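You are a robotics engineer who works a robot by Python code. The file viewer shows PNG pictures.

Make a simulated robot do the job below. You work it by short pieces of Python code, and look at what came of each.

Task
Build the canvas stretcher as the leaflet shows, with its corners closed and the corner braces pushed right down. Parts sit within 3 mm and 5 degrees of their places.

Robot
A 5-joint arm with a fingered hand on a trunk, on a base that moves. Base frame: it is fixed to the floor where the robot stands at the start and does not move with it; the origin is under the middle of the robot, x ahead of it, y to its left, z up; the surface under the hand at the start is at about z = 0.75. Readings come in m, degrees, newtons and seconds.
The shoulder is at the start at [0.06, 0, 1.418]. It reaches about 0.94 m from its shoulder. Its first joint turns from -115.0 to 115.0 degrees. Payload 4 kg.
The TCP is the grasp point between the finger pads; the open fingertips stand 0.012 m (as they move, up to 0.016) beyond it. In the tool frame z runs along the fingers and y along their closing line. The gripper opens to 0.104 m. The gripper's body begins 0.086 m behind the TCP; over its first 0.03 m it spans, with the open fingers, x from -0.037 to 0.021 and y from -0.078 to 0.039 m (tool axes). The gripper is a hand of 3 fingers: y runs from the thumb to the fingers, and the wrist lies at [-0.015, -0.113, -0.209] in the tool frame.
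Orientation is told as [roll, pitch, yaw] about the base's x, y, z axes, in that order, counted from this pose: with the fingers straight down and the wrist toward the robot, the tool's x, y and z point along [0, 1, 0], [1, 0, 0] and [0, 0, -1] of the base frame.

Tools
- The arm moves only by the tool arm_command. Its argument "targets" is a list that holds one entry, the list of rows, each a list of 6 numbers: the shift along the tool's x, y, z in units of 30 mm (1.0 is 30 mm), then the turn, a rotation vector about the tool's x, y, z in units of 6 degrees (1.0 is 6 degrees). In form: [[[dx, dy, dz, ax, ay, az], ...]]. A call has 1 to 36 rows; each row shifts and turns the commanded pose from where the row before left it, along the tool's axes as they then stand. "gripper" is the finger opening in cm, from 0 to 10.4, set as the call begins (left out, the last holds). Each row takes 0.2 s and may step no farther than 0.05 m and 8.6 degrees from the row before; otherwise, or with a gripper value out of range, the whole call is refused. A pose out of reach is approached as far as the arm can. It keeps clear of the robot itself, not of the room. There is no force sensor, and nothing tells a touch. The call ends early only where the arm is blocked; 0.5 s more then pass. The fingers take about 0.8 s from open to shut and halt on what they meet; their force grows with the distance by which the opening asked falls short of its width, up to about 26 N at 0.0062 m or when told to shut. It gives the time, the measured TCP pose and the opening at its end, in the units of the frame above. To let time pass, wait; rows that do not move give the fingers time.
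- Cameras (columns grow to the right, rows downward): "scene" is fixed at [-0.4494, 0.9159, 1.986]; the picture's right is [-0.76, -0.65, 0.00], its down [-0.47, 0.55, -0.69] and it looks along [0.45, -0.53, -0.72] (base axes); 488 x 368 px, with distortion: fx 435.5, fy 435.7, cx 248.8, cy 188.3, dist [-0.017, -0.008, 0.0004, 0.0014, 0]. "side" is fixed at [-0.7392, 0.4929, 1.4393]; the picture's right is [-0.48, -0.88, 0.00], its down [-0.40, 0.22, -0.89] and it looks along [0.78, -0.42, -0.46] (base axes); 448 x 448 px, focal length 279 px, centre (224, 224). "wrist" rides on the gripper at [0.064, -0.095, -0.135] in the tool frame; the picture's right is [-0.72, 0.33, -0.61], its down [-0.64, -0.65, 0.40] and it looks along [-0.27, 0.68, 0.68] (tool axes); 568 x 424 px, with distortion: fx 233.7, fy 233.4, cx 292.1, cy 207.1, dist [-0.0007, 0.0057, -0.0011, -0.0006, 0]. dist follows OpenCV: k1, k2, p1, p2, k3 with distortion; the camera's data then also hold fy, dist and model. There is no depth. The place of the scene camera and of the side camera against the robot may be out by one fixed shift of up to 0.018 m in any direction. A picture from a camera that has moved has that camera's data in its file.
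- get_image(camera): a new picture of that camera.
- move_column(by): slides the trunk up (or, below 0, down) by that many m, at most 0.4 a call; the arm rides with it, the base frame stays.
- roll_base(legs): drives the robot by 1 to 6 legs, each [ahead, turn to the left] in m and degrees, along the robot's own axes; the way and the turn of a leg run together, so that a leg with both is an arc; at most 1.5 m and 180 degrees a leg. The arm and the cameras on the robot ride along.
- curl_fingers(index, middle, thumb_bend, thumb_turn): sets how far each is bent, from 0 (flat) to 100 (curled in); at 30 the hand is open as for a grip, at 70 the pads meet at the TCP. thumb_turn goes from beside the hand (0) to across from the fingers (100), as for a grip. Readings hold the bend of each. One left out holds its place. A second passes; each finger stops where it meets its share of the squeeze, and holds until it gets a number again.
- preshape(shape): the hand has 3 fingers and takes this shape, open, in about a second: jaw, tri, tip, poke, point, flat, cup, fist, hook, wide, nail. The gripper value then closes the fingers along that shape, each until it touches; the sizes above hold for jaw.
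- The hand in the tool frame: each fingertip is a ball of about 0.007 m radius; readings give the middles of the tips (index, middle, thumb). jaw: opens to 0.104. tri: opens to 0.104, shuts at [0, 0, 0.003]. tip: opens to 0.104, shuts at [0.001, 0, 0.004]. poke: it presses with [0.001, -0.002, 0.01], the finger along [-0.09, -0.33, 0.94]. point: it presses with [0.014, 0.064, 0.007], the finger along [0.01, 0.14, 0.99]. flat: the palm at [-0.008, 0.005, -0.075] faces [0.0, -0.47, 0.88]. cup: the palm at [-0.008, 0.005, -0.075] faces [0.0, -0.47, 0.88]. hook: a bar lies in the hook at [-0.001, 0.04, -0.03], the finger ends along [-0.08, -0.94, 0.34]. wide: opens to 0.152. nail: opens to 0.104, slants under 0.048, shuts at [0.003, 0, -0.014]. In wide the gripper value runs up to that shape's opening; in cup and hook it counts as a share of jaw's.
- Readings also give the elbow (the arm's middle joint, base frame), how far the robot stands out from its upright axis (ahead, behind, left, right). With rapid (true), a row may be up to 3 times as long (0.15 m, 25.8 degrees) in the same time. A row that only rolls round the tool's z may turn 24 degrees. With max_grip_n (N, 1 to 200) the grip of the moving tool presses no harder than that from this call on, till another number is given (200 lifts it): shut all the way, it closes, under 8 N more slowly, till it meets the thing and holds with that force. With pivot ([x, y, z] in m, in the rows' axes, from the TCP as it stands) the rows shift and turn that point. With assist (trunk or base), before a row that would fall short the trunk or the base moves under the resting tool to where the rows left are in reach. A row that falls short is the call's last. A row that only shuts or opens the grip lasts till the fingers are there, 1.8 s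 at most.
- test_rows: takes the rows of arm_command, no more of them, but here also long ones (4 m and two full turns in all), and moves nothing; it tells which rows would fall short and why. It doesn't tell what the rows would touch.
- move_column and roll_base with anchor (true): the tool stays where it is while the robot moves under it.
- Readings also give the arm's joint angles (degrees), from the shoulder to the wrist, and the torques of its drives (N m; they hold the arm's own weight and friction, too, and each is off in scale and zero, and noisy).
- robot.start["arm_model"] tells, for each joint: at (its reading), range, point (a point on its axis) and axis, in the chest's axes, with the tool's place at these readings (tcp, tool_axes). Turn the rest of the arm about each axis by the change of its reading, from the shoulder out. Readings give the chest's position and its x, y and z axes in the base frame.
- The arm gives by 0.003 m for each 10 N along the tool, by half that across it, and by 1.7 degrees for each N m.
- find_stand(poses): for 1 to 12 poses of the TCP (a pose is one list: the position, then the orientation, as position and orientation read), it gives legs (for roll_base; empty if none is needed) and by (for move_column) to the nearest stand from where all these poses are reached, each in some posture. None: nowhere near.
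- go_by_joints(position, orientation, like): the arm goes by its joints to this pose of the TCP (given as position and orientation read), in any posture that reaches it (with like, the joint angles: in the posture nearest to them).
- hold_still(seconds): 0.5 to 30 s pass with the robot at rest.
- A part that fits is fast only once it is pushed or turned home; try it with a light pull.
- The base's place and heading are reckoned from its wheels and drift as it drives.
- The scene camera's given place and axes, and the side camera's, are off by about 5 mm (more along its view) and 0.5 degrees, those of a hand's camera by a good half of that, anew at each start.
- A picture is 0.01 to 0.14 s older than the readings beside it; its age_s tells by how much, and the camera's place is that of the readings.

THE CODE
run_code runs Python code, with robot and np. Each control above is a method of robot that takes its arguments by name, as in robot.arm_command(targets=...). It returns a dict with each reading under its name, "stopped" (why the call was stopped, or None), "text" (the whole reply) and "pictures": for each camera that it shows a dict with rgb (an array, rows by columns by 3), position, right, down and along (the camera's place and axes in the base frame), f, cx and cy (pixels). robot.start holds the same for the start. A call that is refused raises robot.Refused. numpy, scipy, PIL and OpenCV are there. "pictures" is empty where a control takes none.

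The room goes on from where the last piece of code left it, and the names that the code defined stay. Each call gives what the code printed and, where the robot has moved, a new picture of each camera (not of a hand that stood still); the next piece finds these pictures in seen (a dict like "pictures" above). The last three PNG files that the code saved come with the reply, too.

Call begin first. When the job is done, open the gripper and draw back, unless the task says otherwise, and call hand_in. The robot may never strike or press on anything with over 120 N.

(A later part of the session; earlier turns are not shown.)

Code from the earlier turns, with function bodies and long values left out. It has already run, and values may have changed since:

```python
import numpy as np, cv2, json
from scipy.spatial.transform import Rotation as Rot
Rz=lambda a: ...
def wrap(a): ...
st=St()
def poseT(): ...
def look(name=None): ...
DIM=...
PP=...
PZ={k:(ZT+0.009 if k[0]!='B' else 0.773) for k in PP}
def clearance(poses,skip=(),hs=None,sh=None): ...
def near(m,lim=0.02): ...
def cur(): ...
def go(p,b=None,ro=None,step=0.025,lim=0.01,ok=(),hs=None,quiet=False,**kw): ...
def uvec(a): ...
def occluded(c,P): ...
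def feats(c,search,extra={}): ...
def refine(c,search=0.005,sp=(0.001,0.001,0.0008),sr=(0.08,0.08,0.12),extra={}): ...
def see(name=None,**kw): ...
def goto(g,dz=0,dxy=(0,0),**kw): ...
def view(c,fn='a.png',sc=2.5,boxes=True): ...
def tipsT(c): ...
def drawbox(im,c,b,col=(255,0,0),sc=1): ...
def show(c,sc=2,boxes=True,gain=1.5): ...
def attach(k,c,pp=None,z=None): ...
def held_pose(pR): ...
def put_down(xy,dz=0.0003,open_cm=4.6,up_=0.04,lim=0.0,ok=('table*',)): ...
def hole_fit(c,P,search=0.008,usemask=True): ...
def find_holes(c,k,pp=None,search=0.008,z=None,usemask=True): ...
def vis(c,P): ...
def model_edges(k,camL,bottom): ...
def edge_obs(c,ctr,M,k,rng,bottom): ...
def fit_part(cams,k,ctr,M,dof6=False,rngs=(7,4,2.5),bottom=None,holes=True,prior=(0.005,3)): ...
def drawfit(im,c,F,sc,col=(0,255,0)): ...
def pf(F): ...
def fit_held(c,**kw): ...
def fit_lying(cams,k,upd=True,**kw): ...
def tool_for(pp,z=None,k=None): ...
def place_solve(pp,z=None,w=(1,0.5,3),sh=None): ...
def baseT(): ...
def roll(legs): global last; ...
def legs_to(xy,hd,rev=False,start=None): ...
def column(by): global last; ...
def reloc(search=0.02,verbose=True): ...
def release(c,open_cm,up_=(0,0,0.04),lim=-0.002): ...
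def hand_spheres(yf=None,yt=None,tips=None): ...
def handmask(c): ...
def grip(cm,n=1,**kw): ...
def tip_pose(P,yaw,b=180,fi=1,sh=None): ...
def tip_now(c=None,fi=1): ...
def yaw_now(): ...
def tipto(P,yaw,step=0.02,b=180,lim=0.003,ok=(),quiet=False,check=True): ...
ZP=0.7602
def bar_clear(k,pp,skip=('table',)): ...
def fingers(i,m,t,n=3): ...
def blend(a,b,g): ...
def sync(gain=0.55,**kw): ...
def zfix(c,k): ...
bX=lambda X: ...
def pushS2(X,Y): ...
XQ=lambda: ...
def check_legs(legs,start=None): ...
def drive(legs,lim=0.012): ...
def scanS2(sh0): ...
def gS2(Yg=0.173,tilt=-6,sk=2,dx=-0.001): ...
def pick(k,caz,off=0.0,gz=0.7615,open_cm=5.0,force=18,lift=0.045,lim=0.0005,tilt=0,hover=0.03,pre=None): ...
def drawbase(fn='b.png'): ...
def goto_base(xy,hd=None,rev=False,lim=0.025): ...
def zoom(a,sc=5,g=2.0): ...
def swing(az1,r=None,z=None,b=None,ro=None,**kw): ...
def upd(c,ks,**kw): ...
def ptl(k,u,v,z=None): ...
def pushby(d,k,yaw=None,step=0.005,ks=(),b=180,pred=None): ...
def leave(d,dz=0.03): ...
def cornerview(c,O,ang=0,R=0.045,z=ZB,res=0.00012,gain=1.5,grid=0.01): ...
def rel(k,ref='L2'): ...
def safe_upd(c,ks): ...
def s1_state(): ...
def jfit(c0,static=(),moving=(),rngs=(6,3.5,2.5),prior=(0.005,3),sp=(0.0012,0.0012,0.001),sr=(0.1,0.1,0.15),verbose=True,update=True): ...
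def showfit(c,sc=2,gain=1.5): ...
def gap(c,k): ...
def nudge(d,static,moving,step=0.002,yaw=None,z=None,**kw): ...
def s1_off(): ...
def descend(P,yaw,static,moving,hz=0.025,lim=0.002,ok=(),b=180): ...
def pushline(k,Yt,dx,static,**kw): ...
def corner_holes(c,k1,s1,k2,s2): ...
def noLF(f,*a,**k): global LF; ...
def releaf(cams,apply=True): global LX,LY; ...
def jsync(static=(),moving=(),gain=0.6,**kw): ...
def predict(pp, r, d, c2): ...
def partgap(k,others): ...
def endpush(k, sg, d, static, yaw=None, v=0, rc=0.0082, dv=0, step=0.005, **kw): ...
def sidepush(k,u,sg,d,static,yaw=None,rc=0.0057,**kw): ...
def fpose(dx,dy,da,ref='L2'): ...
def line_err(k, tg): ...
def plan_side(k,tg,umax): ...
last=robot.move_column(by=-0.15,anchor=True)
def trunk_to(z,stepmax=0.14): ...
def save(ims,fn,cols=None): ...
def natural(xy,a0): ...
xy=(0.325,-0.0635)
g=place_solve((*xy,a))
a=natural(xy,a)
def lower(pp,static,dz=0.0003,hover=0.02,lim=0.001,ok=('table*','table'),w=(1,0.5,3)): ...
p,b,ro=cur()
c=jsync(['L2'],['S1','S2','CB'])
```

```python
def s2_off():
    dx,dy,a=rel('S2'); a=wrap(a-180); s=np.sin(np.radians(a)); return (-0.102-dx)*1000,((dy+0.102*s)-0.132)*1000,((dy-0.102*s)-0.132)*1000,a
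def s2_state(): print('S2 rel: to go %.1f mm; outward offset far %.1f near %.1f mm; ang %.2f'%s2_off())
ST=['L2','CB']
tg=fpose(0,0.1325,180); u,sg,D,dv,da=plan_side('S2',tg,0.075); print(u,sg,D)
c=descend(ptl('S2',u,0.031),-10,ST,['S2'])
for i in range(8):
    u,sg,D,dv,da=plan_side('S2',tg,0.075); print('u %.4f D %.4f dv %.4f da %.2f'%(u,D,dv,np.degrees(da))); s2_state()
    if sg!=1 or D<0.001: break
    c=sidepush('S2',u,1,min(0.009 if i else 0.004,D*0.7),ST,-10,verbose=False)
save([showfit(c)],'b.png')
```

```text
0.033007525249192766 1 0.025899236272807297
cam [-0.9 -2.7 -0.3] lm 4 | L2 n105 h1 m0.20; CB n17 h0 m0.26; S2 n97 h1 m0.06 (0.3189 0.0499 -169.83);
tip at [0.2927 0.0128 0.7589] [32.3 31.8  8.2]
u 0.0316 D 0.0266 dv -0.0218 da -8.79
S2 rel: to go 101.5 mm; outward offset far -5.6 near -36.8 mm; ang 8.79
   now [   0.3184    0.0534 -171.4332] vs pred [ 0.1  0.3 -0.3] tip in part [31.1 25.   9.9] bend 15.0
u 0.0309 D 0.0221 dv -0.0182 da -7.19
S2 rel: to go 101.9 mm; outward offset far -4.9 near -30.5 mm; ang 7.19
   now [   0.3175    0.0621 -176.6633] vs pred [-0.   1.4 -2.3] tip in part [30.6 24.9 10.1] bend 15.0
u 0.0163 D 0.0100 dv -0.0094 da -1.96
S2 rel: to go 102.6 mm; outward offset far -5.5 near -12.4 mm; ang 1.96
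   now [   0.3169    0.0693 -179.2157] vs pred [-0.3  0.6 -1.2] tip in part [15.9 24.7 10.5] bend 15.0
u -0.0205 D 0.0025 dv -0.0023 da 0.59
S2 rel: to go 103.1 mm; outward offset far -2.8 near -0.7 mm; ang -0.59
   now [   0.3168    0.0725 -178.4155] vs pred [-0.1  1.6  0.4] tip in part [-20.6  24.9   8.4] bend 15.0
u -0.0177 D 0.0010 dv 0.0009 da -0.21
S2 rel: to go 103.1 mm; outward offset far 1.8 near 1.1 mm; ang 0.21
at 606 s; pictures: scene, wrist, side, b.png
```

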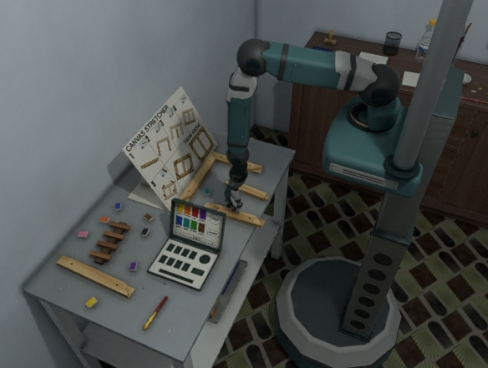

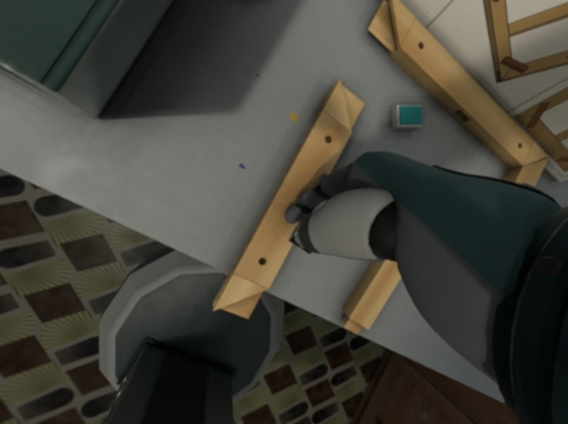

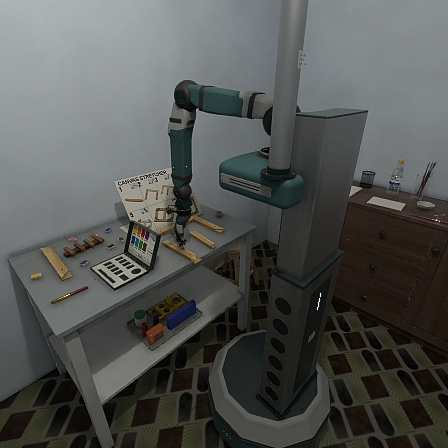

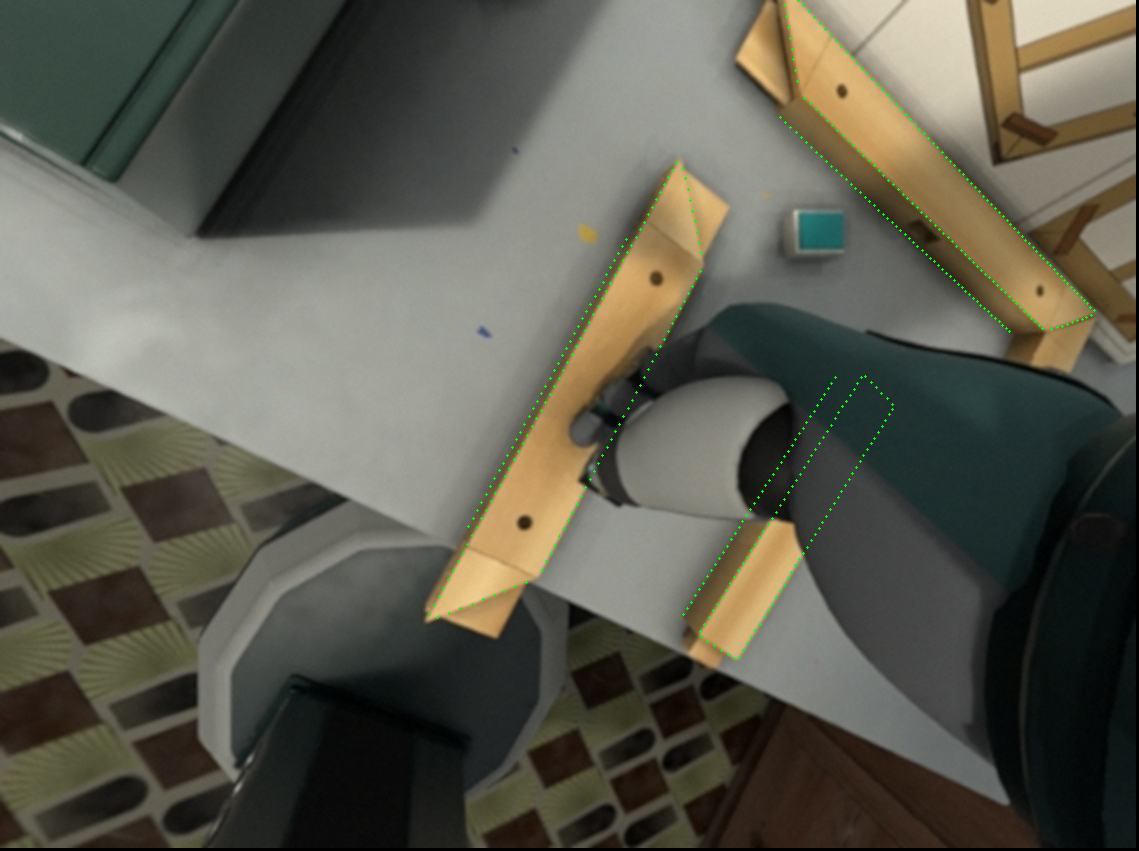

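```python
leave(0.005*uvec(PP['S2'][2]+90),0.025)
c=descend(ptl('S2',0.134,0),0,ST,['S2'])
for d in(0.008,0.014,0.014,0.012,0.010):
    d=min(d,s2_off()[0]/1000-0.044)
    if d<0.002: break
    c=endpush('S2',1,d,ST,0,rc=0.0075); s2_state()
leave((-0.006,0),0.035)
tipto((0.45,0.0,0.80),-10,0.03); c=jsync(['CB'],['L2','S2']); s2_state()
save([showfit(c),cornerview(c,(0.5,0.075),R=0.05)],'b.png')
```

```text
cam [ 2.1 -1.6 -0.9] lm 3 | L2 n50 h0 m0.06; CB n40 h0 m0.10; S2 n99 h2 m0.03 (0.3175 0.0719 -178.41);
tip at [0.1837 0.0683 0.7595] [133.9  -0.1   8.8]
cam [ 1.3 -0.8 -1.5] lm 3 | L2 n64 h0 m0.06; CB n32 h0 m0.11; S2 n96 h1 m0.08 (0.3231 0.0717 -178.71);
   now [   0.3231    0.0717 -178.7109] vs pred [-2.4 -0.4 -0.3] tip in part [124.2  -0.2   8.1] bend 15.0
S2 rel: to go 96.8 mm; outward offset far 0.4 near 0.7 mm; ang -0.09
cam [ 1.2 -2.7 -0.9] lm 3 | L2 n78 h1 m0.06; CB n26 h0 m0.11; S2 n94 h1 m0.05 (0.3326 0.0719 -178.93);
   now [   0.3326    0.0719 -178.9255] vs pred [-4.5 -0.1 -0.2] tip in part [124.6  -0.2  10. ] bend 15.0
S2 rel: to go 87.3 mm; outward offset far -0.0 near 1.0 mm; ang -0.30
cam [ 0.5 -2.2 -0.3] lm 3 | L2 n90 h1 m0.07; CB n20 h0 m0.13; S2 n95 h1 m0.04 (0.3422 0.0724 -178.98);
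   now [   0.3422    0.0724 -178.9838] vs pred [-4.5  0.2 -0.1] tip in part [123.7  -0.1  11.3] bend 15.0
S2 rel: to go 77.7 mm; outward offset far 0.2 near 1.4 mm; ang -0.36
cam [ 1.2 -0.9 -1.4] lm 3 | L2 n90 h1 m0.07; CB n18 h0 m0.13; S2 n96 h1 m0.04 (0.3520 0.0730 -178.19);
   now [   0.352     0.073  -178.1924] vs pred [-2.2  0.4  0.8] tip in part [126.   -0.6   9.3] bend 15.0
S2 rel: to go 67.9 mm; outward offset far 1.9 near 0.4 mm; ang 0.43
cam [ 1.9 -2.2 -0.4] lm 3 | L2 n99 h1 m0.09; CB n13 h0 m0.13; S2 n96 h1 m0.04 (0.3598 0.0732 -177.88);
   now [   0.3598    0.0732 -177.8789] vs pred [-2.1 -0.1  0.3] tip in part [125.8  -0.7  10.2] bend 15.0
S2 rel: to go 60.1 mm; outward offset far 2.5 near -0.2 mm; ang 0.75
tip [0.45 0.   0.8 ] err [0.6 2.8 7.1] {}
cam [-0.2 -0.4 -0.3] lm 11 | CB n74 h0 m0.11; L2 n59 h1 m0.06 (0.5253 -0.0564 91.58); S2 n118 h2 m0.06 (0.3600 0.0741 -177.98);
S2 rel: to go 59.7 mm; outward offset far 3.8 near 2.3 mm; ang 0.44
at 620 s; pictures: scene, wrist, side, b.png
```

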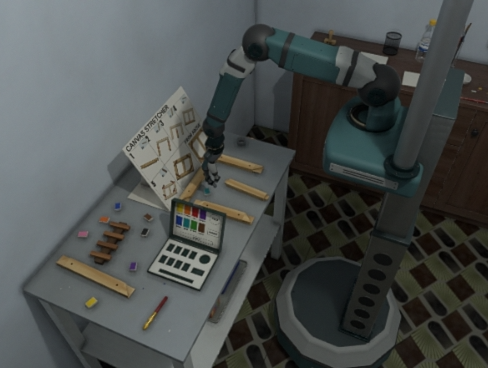

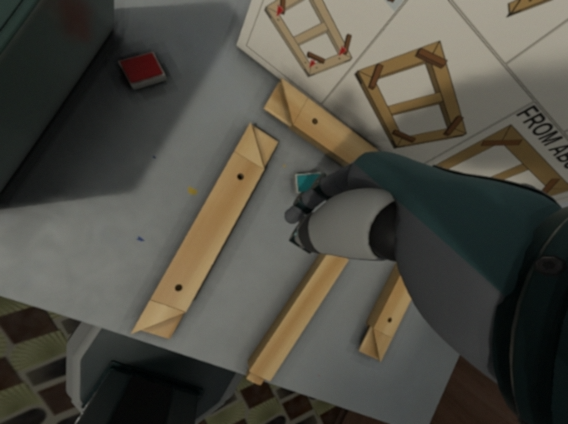

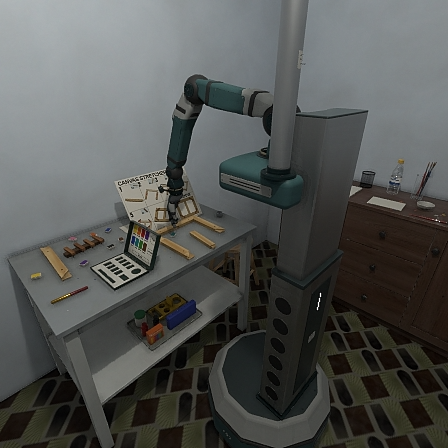

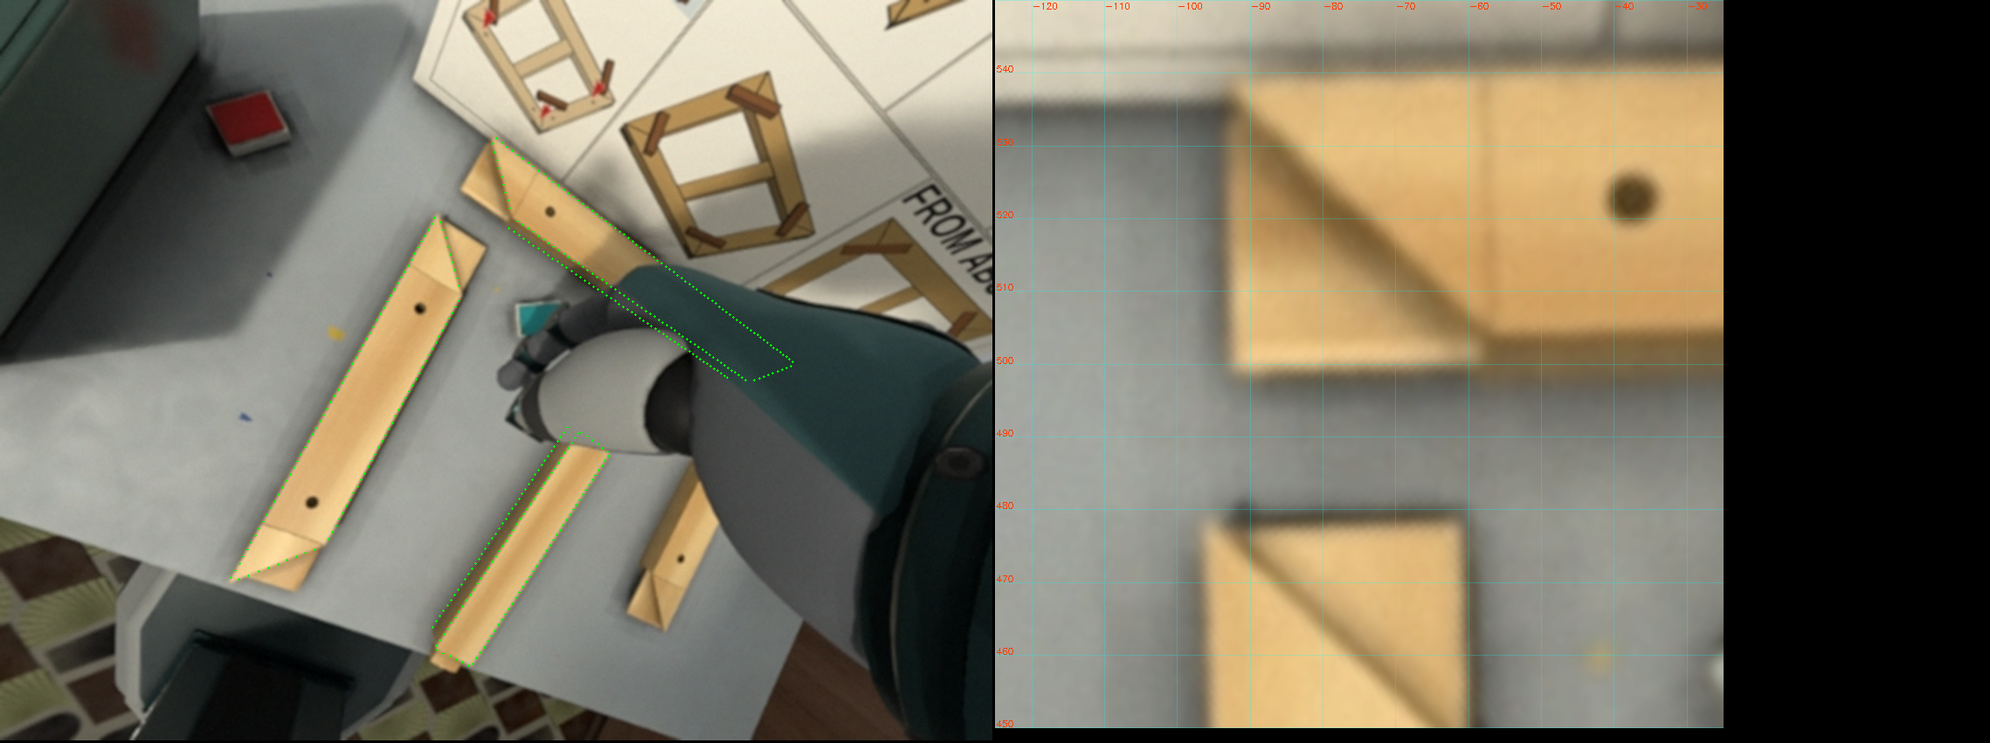

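```python
def align(k,tg,static,yaws,tol=0.0006,umax=0.075,rc=0.0065,maxit=10,report=None,first=True):
    w=DIM[k][1]/2; side=None
    for i in range(maxit):
        t=tg() if callable(tg) else tg; u,sg,D,dv,da=plan_side(k,t,umax); err=abs(dv)+abs(da)*DIM[k][0]*0.42
        if report: report()
        if err<tol: break
        if sg!=side:
            if side is not None:
                if err<2*tol: break
                leave(side*0.005*uvec(PP[k][2]+90),0.025)
            c=descend(ptl(k,u,sg*(w+0.0125)),yaws[sg],static,[k]); side=sg; t=tg() if callable(tg) else tg; u,sg2,D,dv,da=plan_side(k,t,umax)
            if sg2!=sg: continue
        x,y,a=PP[k]; tp=Rz(a).T@(tip_now()-[x,y,0]); clear=abs(tp[1])-w-rc
        if abs(u-tp[0])<0.012: u=tp[0]
        if clear>0.002 and abs(u-tp[0])<0.005: c=sidepush(k,u,sg,-0.0008,static,yaws[sg],rc,verbose=False); continue
        c=sidepush(k,u,sg,float(np.clip(D*0.6,0.0006,0.008)),static,yaws[sg],rc,verbose=False)
    if side is not None: leave(side*0.005*uvec(PP[k][2]+90),0.025)
for yaw in(-80,-60,-40): 
    g=tip_pose(ptl('S2',-0.02,-0.03),yaw); print(yaw,near(clearance([(g['p'],g['R'])]),0.04))
align('S2',lambda:fpose(0,0.133,180),['L2'],{-1:-65,1:-10},report=s2_state)
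c=jsync(['L2'],['S2']); s2_state(); save([showfit(c)],'b.png')
```

```text
-80 {'table': (0.0027, 'mtip'), 'S2': (0.005, 'mtip'), 'lid': (0.0178, 'tbase')}
-60 {'table': (0.0027, 'mtip'), 'S2': (0.005, 'mtip'), 'lid': (0.0167, 'tbase')}
-40 {'table': (0.0027, 'mtip'), 'S2': (0.005, 'mtip'), 'lid': (0.0205, 'tbase')}
S2 rel: to go 59.7 mm; outward offset far 3.8 near 2.3 mm; ang 0.44
cam [ 0.6 -1.2  0.4] lm 2 | L2 n45 h1 m0.11; S2 n49 h1 m0.12 (0.3596 0.0739 -177.92);
tip at [0.3766 0.106  0.76  ] [-18.2 -31.4   9.3]
   now [   0.3601    0.0709 -178.5728] vs pred [ 0.5 -3.8 -0.8] tip in part [-17.8 -28.7   9.8] bend 15.0
S2 rel: to go 59.7 mm; outward offset far -0.5 near 0.1 mm; ang -0.15
cam [ 0.3 -1.6 -0.2] lm 4 | L2 n137 h2 m0.14; S2 n97 h2 m0.09 (0.3601 0.0711 -178.73);
tip at [0.3708 0.0409 0.7601] [-10.   30.5   9.4]
   now [   0.3599    0.0727 -178.3857] vs pred [-0.3  1.   0.2] tip in part [-24.4  24.1   9.3] bend 15.0
S2 rel: to go 59.8 mm; outward offset far 1.7 near 1.5 mm; ang 0.04
cam [ 0.8 -2.  -0. ] lm 8 | L2 n106 h1 m0.15; S2 n102 h2 m0.07 (0.3603 0.0721 -178.32);
S2 rel: to go 59.4 mm; outward offset far 1.2 near 0.9 mm; ang 0.10
at 638 s; pictures: scene, wrist, side, b.png
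```

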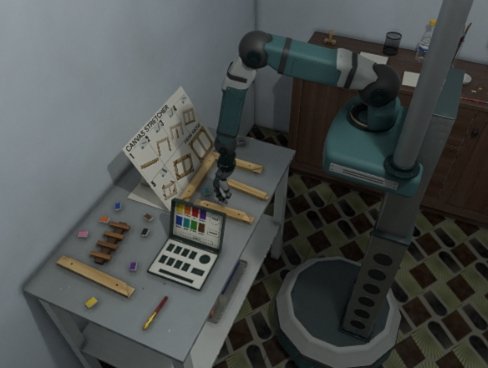

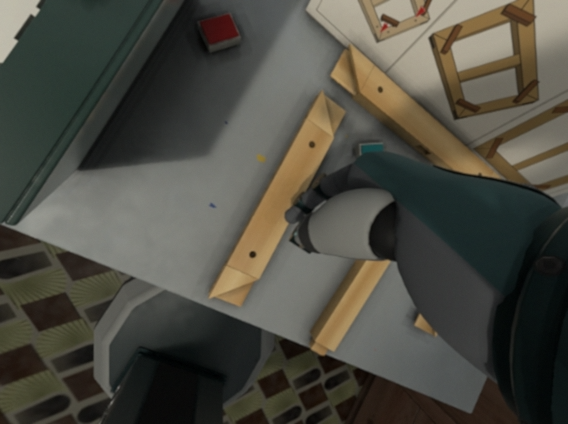

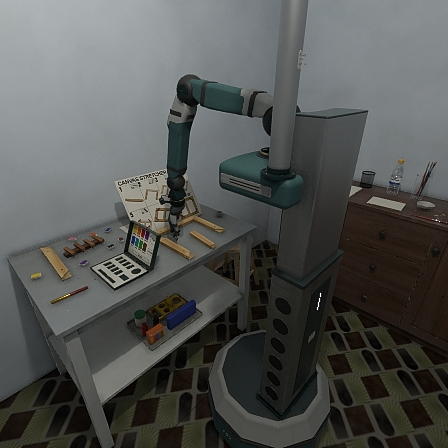

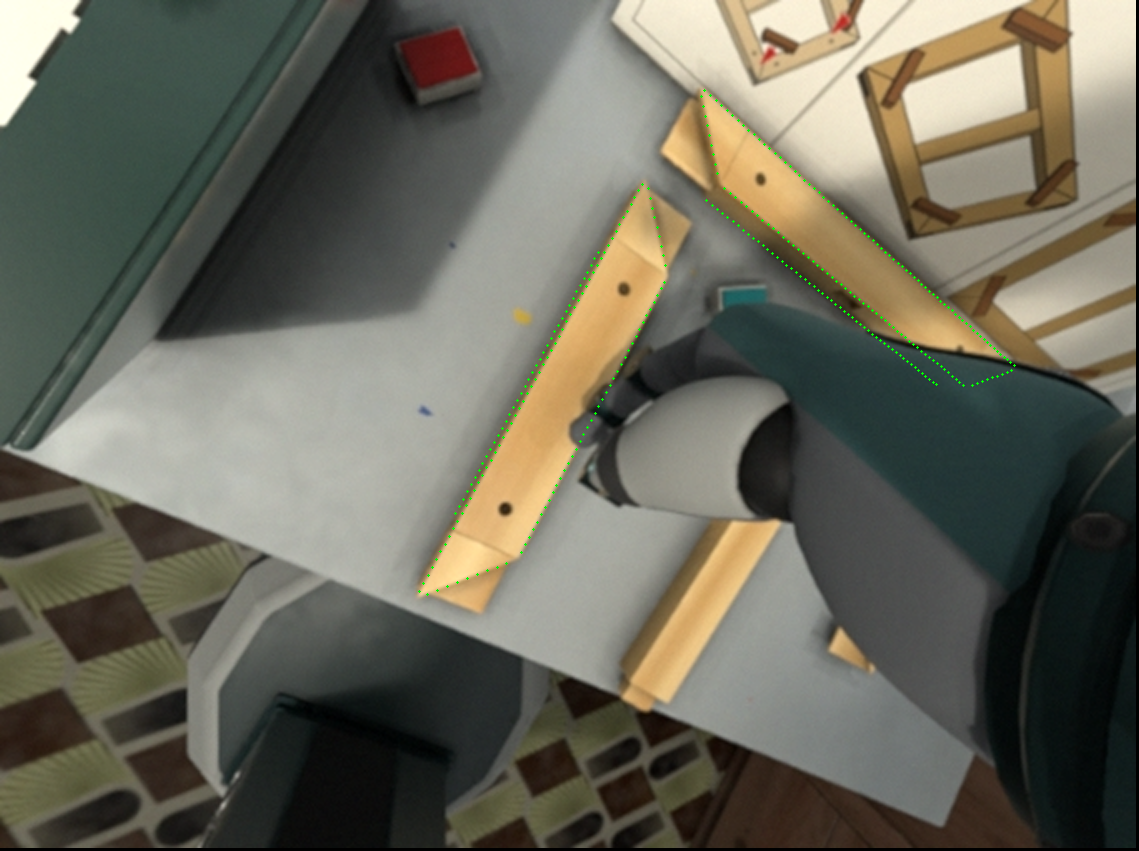

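```python
def slide(k,sg,d,tg,static,moving=None,yaw=0,rc=0.006,**kw):
    # advance the fingertip by d along the target line, holding it on that line
    t=tip_now(); ax=-sg*uvec(tg[2]); n=uvec(tg[2]+90); lat=np.clip((np.array([tg[0],tg[1],0])-ptl(k,sg*DIM[k][0]/2,0))@n*0.5,-0.0006,0.0006)
    x,y,a=PP[k]; v=(Rz(a).T@(t-[x,y,0]))[1]; lat+=np.clip(-v*0.3,-0.0004,0.0004)
    P=t+ax*d+n*lat; P[2]=ZP; clear=max(0,sg*(Rz(a).T@(t-[x,y,0]))[0]-DIM[k][0]/2-rc-0.001); o=ptl(k,-sg*max(d-clear,0),0); PP[k]=[o[0],o[1],a]
    tipto(P,yaw,0.002,check=False,quiet=True); c=jsync(static,moving or [k],**kw)
    print('   adv %.1f'%((np.array(PP[k][:2])-[x,y])@ax[:2]*1000),'tip in part',gap(c,k),'bend',last['bend'][1]); 
    if c.get('bad'): raise RuntimeError('look!')
    return c
c=descend(ptl('S2',0.133,0),0,['L2'],['S2']); s2_state()
for i in range(12):
    c=slide('S2',1,0.006,fpose(0,0.133,180),['L2'],verbose=False); s2_state(); o=s2_off()
    if o[0]<12 or (o[1]<0 and o[0]>35): break
save([showfit(c)],'b.png')
```

```text
cam [ 0.4 -2.3  1.6] lm 3 | L2 n92 h1 m0.08; S2 n100 h2 m0.04 (0.3604 0.0717 -178.23);
tip at [0.2266 0.068  0.7597] [133.9  -0.4   9. ]
S2 rel: to go 59.3 mm; outward offset far 1.0 near 0.3 mm; ang 0.19
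   adv -0.1 tip in part [127.2  -1.8   9.3] bend 15.0
S2 rel: to go 59.4 mm; outward offset far 1.1 near 0.7 mm; ang 0.12
   adv 3.2 tip in part [125.3  -0.8   9.2] bend 15.0
S2 rel: to go 56.2 mm; outward offset far 0.7 near 0.7 mm; ang -0.01
   adv 6.9 tip in part [125.6  -0.9   9.3] bend 15.0
S2 rel: to go 49.3 mm; outward offset far 0.9 near 0.5 mm; ang 0.10
   adv 4.5 tip in part [124.9  -1.9  10.3] bend 15.0
S2 rel: to go 44.9 mm; outward offset far 1.3 near 0.2 mm; ang 0.32
   adv 8.6 tip in part [126.2  -2.2   9.7] bend 14.0
S2 rel: to go 36.3 mm; outward offset far 1.3 near 0.0 mm; ang 0.36
   adv 4.7 tip in part [124.9  -2.7  10.2] bend 15.0
S2 rel: to go 31.6 mm; outward offset far 1.0 near -0.2 mm; ang 0.33
   adv 7.0 tip in part [126.4  -3.3   9.4] bend 14.0
S2 rel: to go 24.6 mm; outward offset far 1.2 near -0.8 mm; ang 0.56
   adv 5.9 tip in part [125.9  -3.9   9. ] bend 15.0
S2 rel: to go 18.7 mm; outward offset far 0.7 near -1.4 mm; ang 0.59
   adv 5.8 tip in part [126.   -4.4   9.6] bend 15.0
S2 rel: to go 12.9 mm; outward offset far 1.0 near -1.5 mm; ang 0.71
   adv 6.9 tip in part [127.2  -5.8  10.5] bend 15.0
S2 rel: to go 5.9 mm; outward offset far 1.0 near -1.0 mm; ang 0.57
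at 656 s; pictures: scene, wrist, side, b.png
```

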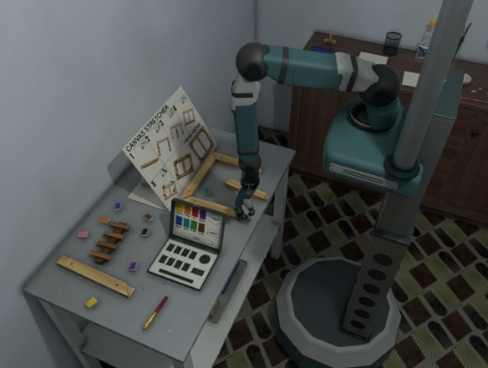

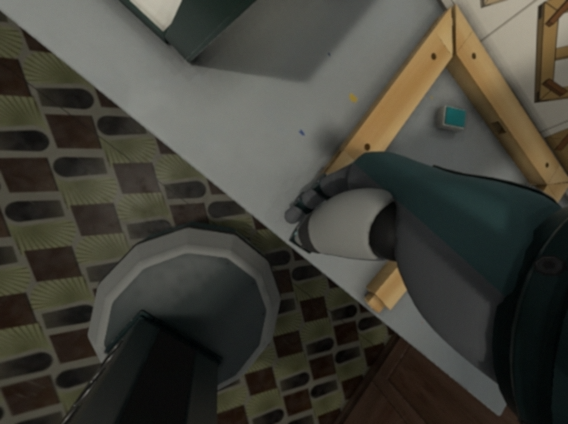

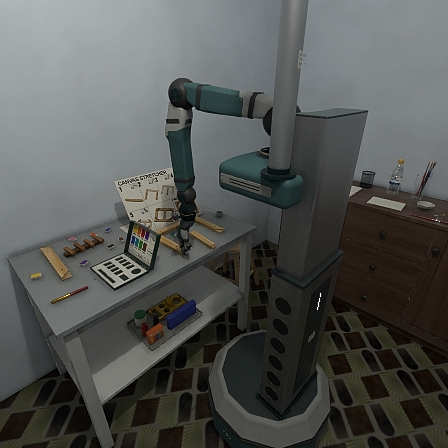

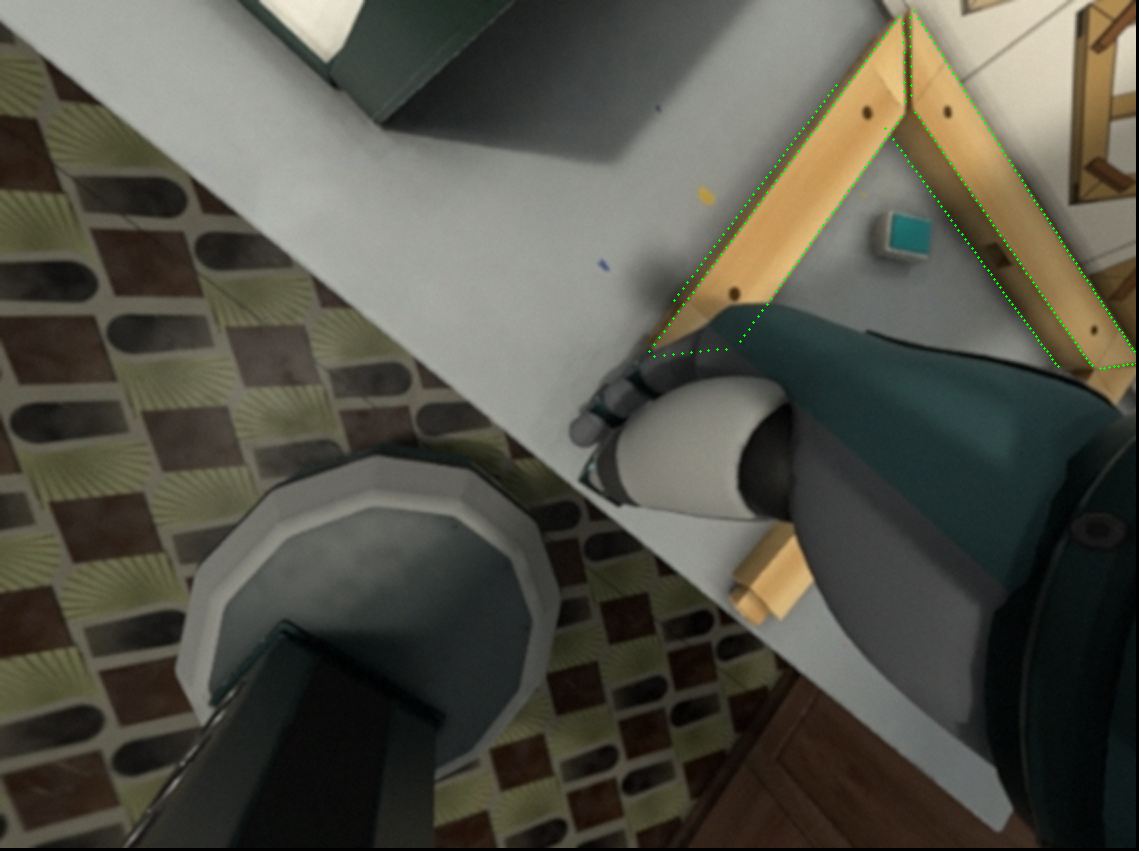

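```python
ims=[]
for d in(0.003,0.002,0.002,0.0015):
    c=slide('S2',1,d,fpose(0,0.1325,180),['CB'],['S2','L2']); s2_state(); ims.append(cornerview(c,(0.51,0.065),R=0.05,res=0.00022))
save(ims,'b.png')
```

```text
cam [ 0.6 -0.7 -1.4] lm 3 | CB n19 h0 m0.16; S2 n92 h1 m0.06 (0.4166 0.0724 -177.96); L2 n142 h2 m0.12 (0.5255 -0.0573 91.43);
   adv 2.8 tip in part [126.   -5.5   9.6] bend 15.0
S2 rel: to go 3.6 mm; outward offset far 1.5 near -0.7 mm; ang 0.62
cam [ 0.7 -0.5  0.2] lm 3 | CB n21 h0 m0.06; S2 n94 h1 m0.08 (0.4201 0.0725 -178.25); L2 n138 h2 m0.10 (0.5255 -0.0573 91.43);
   adv 3.5 tip in part [127.2  -5.   10. ] bend 15.0
S2 rel: to go 0.2 mm; outward offset far 1.0 near -0.2 mm; ang 0.32
cam [ 0.5 -1.3 -0.9] lm 3 | CB n21 h0 m0.08; S2 n93 h1 m0.08 (0.4200 0.0724 -178.22); L2 n140 h2 m0.10 (0.5255 -0.0574 91.46);
   adv -0.1 tip in part [126.3  -5.    9.7] bend 15.0
S2 rel: to go 0.1 mm; outward offset far 1.0 near -0.2 mm; ang 0.33
cam [ 0.  -0.8  0.3] lm 3 | CB n22 h0 m0.10; S2 n93 h1 m0.05 (0.4201 0.0723 -178.23); L2 n141 h2 m0.13 (0.5253 -0.0575 91.47);
   adv 0.1 tip in part [125.2  -4.4   9.4] bend 15.0
S2 rel: to go -0.2 mm; outward offset far 0.9 near -0.1 mm; ang 0.30
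at 659 s; pictures: scene, wrist, side, b.png
```

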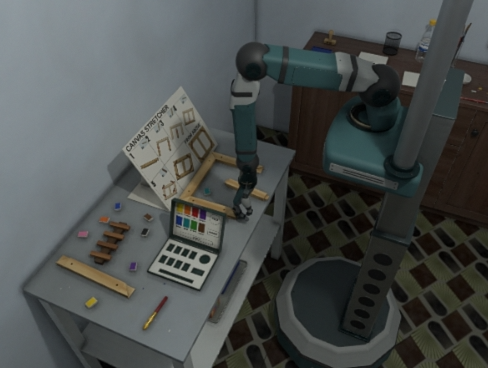

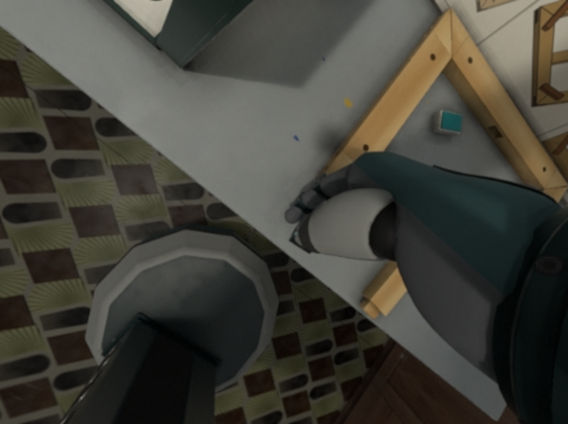

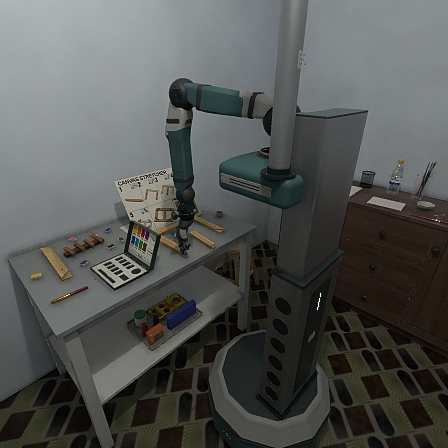

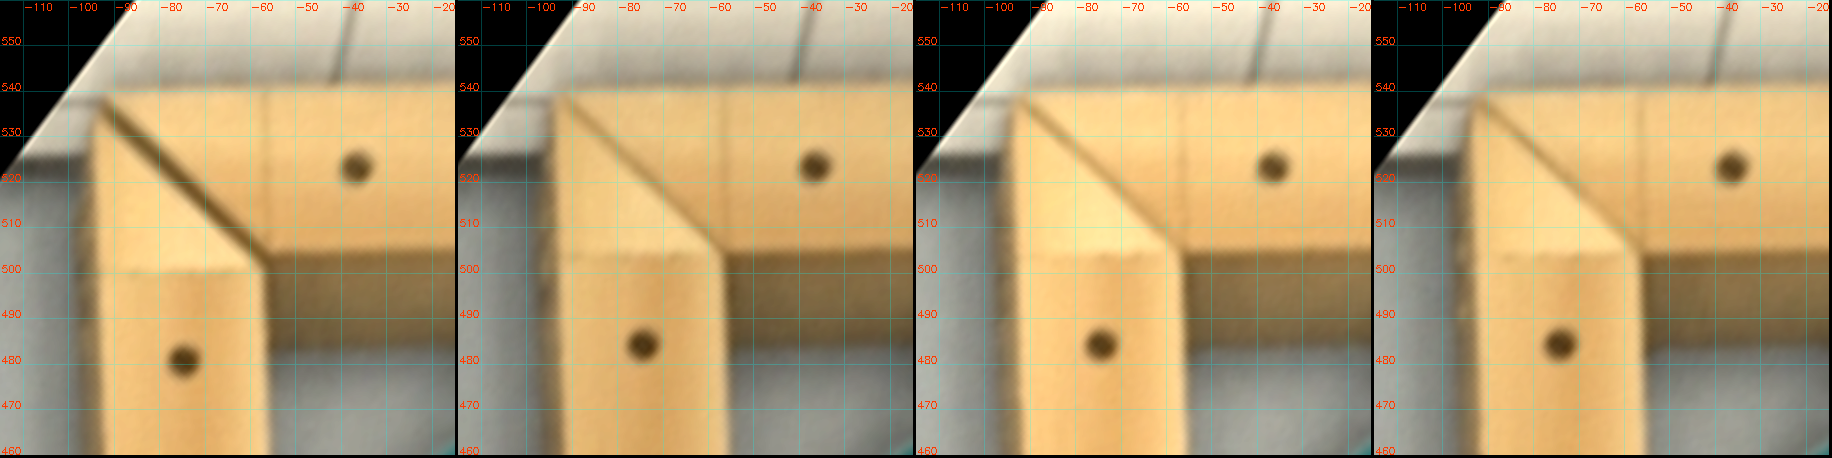

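```python
leave((-0.008,0),0.035)
tipto((0.40,-0.26,0.86),-30,0.03); c=jsync([],['L2','S1','S2','CB']); s1_state(); s2_state(); print('CB rel',np.round(rel('CB'),4))
corner_holes(c,'L2',-1,'S1',1); corner_holes(c,'L2',1,'S2',-1)
save([showfit(c)],'b.png')
```

```text
tip [ 0.4  -0.26  0.86] err [-0.3  6.9 15.7] {}
cam [-0.4 -1.8 -0.2] lm 5 | L2 n127 h2 m0.10 (0.5251 -0.0563 91.43); S1 n118 h2 m0.18 (0.4268 -0.1883 -0.42); S2 n22 h0 m0.03 (0.4193 0.0730 -178.18); CB n94 h0 m0.05 (0.3242 -0.0639 -6.10); [S2 not updated]
S1 rel: to go -0.4 mm; outward offset far 0.8 near -5.8 mm; ang -1.85
S2 rel: to go -0.2 mm; outward offset far -0.3 near -1.5 mm; ang 0.34
CB rel [-0.2011 -0.0026 -7.5324]
L2 S1 holes [ 0.5276 -0.1502] [ 0.4907 -0.1888] d [37.86 37.66] dist 53.40
hole missing
at 664 s; pictures: scene, wrist, side, b.png
```

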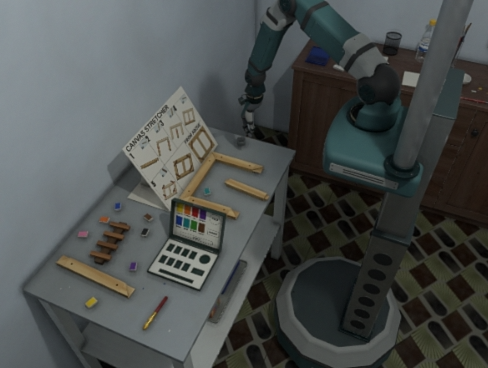

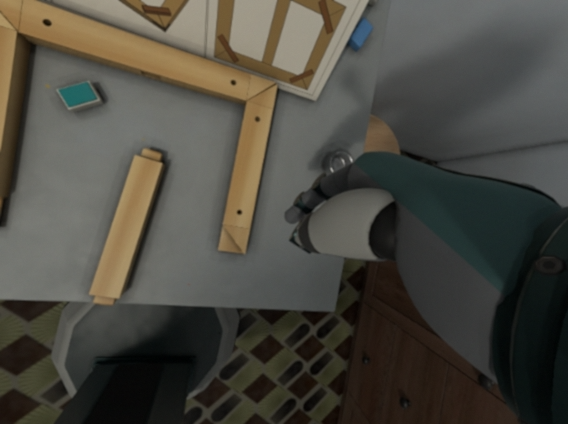

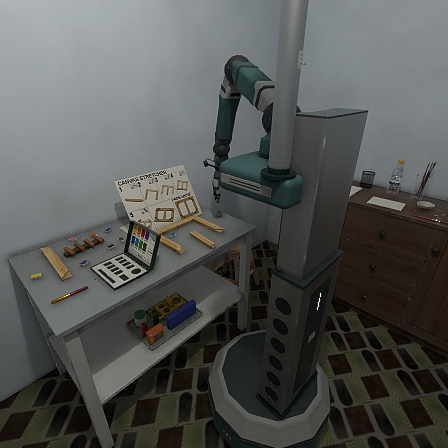

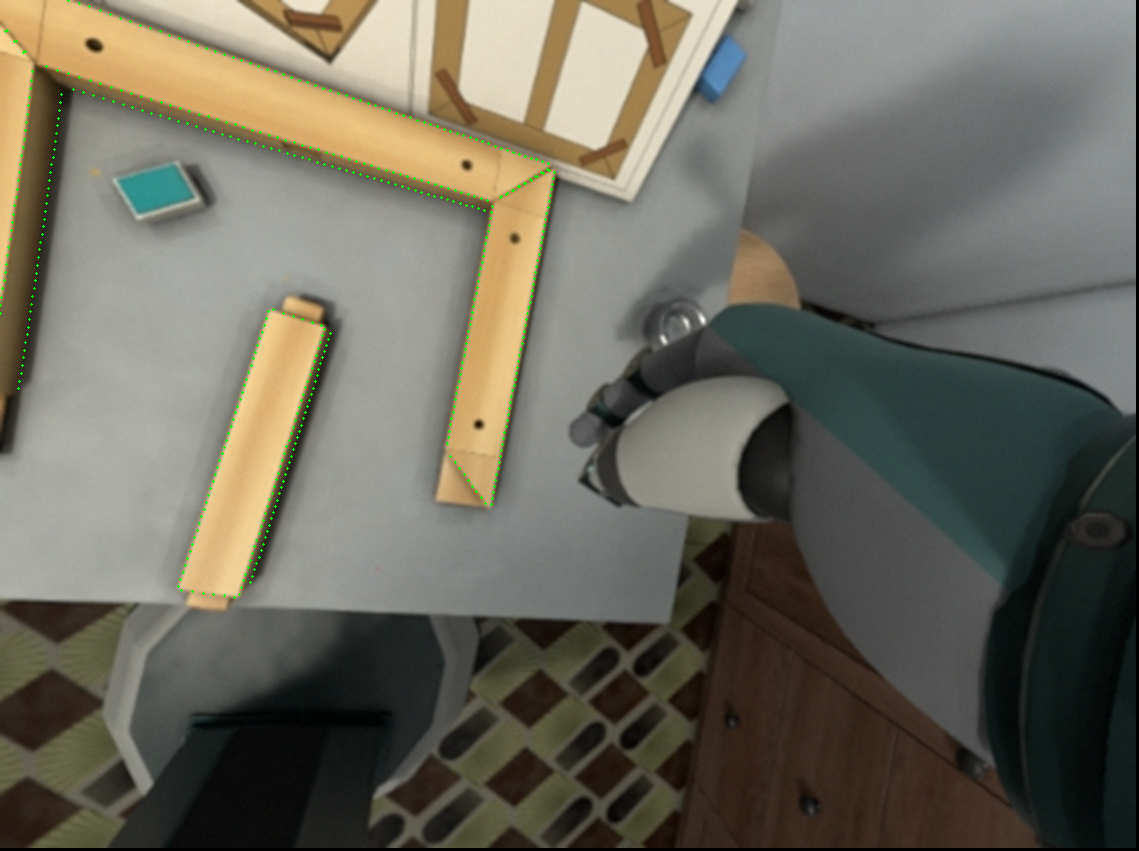

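```python
def resetcmd():
    global last
    last=robot.hold_still(seconds=0.5); pc=poseT(); r0=last
    last=robot.go_by_joints(position=r0['position'],orientation=r0['orientation'],like=r0['joint angles']); st.cmd=pc
    pm,Rm=poseT(); print('reset',last['stopped'],np.round((pm-pc[0])*1000,1),np.round(np.degrees(Rot.from_matrix(Rm@pc[1].T).as_rotvec()),2))
def jsync(static=(),moving=(),gain=0.6,**kw):
    c0=look(); c=jfit(c0,static,moving,**kw); t=c['tcp']
    if np.abs(c['dx'][:3]).max()>0.0048: print('  !! large camera correction, ignored for the command'); t=c0['tcp']; c['bad']=True
    d=(t[0]-st.cmd[0])*1000
    if np.linalg.norm(d)>5: gain=max(gain,0.8)
    st.cmd=(st.cmd[0]+gain*d/1000,st.cmd[1]); c['err']=d; c['rerr']=np.degrees(Rot.from_matrix(t[1]@st.cmd[1].T).as_rotvec()); return c
def sync(gain=0.55,**kw): return jsync((),(),gain,verbose=False)
resetcmd()
tipto((0.30,0.0,0.86),0,0.03); tipto((0.40,-0.26,0.86),-30,0.03); c=jsync(['L2','S1']); print(c['err'],c['rerr'])
```

```text
reset None [ 0.1 -0.1  0.8] [0. 0. 0.]
tip [0.3  0.   0.86] err [ 1.   0.4 -0.1] {}
tip [ 0.4  -0.26  0.86] err [-0.  -1.1  1.7] {}
cam [ 0.4 -1.  -1.4] lm 4 | L2 n114 h1 m0.07; S1 n118 h2 m0.19;
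[-0.3278 -1.8671  1.8227] [-0.0658  0.034   0.0112]
at 670 s; pictures: scene, wrist, side
```

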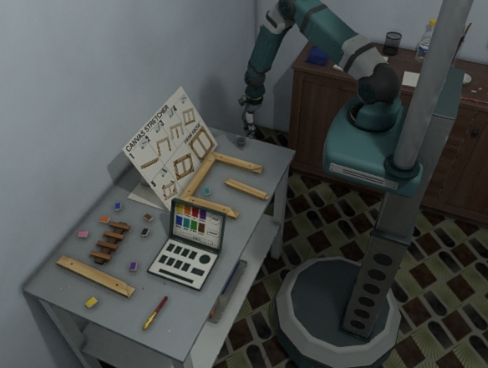

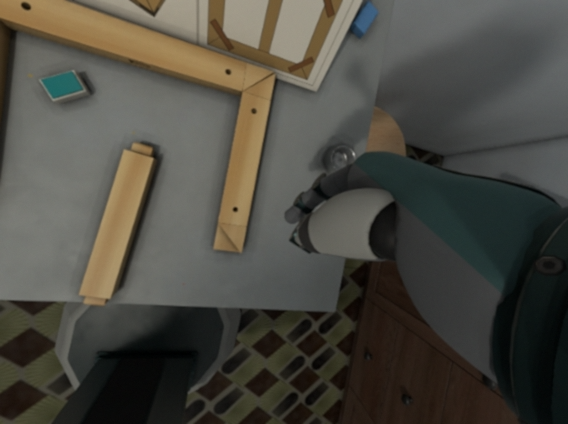

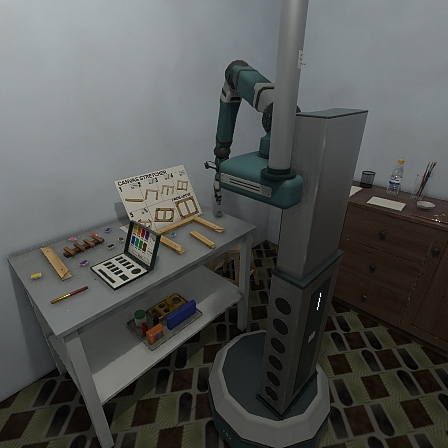

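```python
def creep(k,u,sg,yaw,static,moving,done,rc=0.0065,maxn=10,stp=0.0015,report=None,start=0.0135):
    w=DIM[k][1]/2; c=descend(ptl(k,u,sg*(w+max(start,rc+0.004))),yaw,static,moving); n=-sg*uvec(PP[k][2]+90)
    g0=abs(gap(c,k)[1])/1000-w-rc
    for i in range(maxn):
        d=max(g0-0.0005,0.001) if i==0 else stp
        c=nudge(n[:2]*d,static,moving,yaw=yaw,verbose=False)
        if report: report()
        if done(): break
    leave(-n*0.005,0.025); return c
c=creep('S1',-0.07,1,-60,['CB'],['S1','L2'],lambda:s1_off()[1]>0.6,rc=0.0105,report=s1_state)
tipto((0.40,-0.26,0.84),-30,0.03); c=jsync(['CB'],['L2','S1']); s1_state(); corner_holes(c,'L2',-1,'S1',1)
save([showfit(c),cornerview(c,(0.51,-0.18),R=0.05)],'b.png')
```

```text
cam [ 0.5 -0.8 -1.5] lm 2 | CB n94 h0 m0.07; S1 n65 h1 m0.06 (0.4270 -0.1886 -0.44); L2 n50 h0 m0.05 (0.5254 -0.0555 91.53);
tip at [ 0.3566 -0.1558  0.7607] [-70.7  32.3  10. ]
   tip [ 0.3562 -0.158   0.7594] in part [-70.9  29.9   8.7] bend [46.0, 15.0, 100.0, 89.0]
S1 rel: to go -0.2 mm; outward offset far 1.9 near -4.7 mm; ang -1.85
   tip [ 0.356  -0.1603  0.7595] in part [-70.8  28.8   8.8] bend [46.0, 15.0, 100.0, 89.0]
S1 rel: to go -0.1 mm; outward offset far 1.8 near -3.6 mm; ang -1.50
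   tip [ 0.3556 -0.1617  0.7602] in part [-70.9  28.3   9.5] bend [46.0, 15.0, 100.0, 89.0]
S1 rel: to go 0.0 mm; outward offset far 1.5 near -2.5 mm; ang -1.11
   tip [ 0.3551 -0.1629  0.7602] in part [-71.   28.3   9.5] bend [46.0, 15.0, 100.0, 89.0]
S1 rel: to go 0.0 mm; outward offset far 1.3 near -0.7 mm; ang -0.56
   tip [ 0.3552 -0.1649  0.7607] in part [-70.4  28.8  10. ] bend [46.0, 15.0, 100.0, 89.0]
S1 rel: to go 0.1 mm; outward offset far 0.9 near 2.0 mm; ang 0.30
tip [ 0.4  -0.26  0.84] err [ 0.8 -0.1 -1.9] {}
cam [ 0.7 -1.6 -0.5] lm 4 | CB n94 h0 m0.05; L2 n101 h1 m0.14 (0.5252 -0.0562 91.44); S1 n118 h2 m0.19 (0.4268 -0.1915 1.71);
S1 rel: to go -0.2 mm; outward offset far 0.3 near 1.2 mm; ang 0.26
L2 S1 holes [ 0.5278 -0.1503] [ 0.4907 -0.1896] d [38.06 38.37] dist 54.05
at 681 s; pictures: scene, wrist, side, b.png
```

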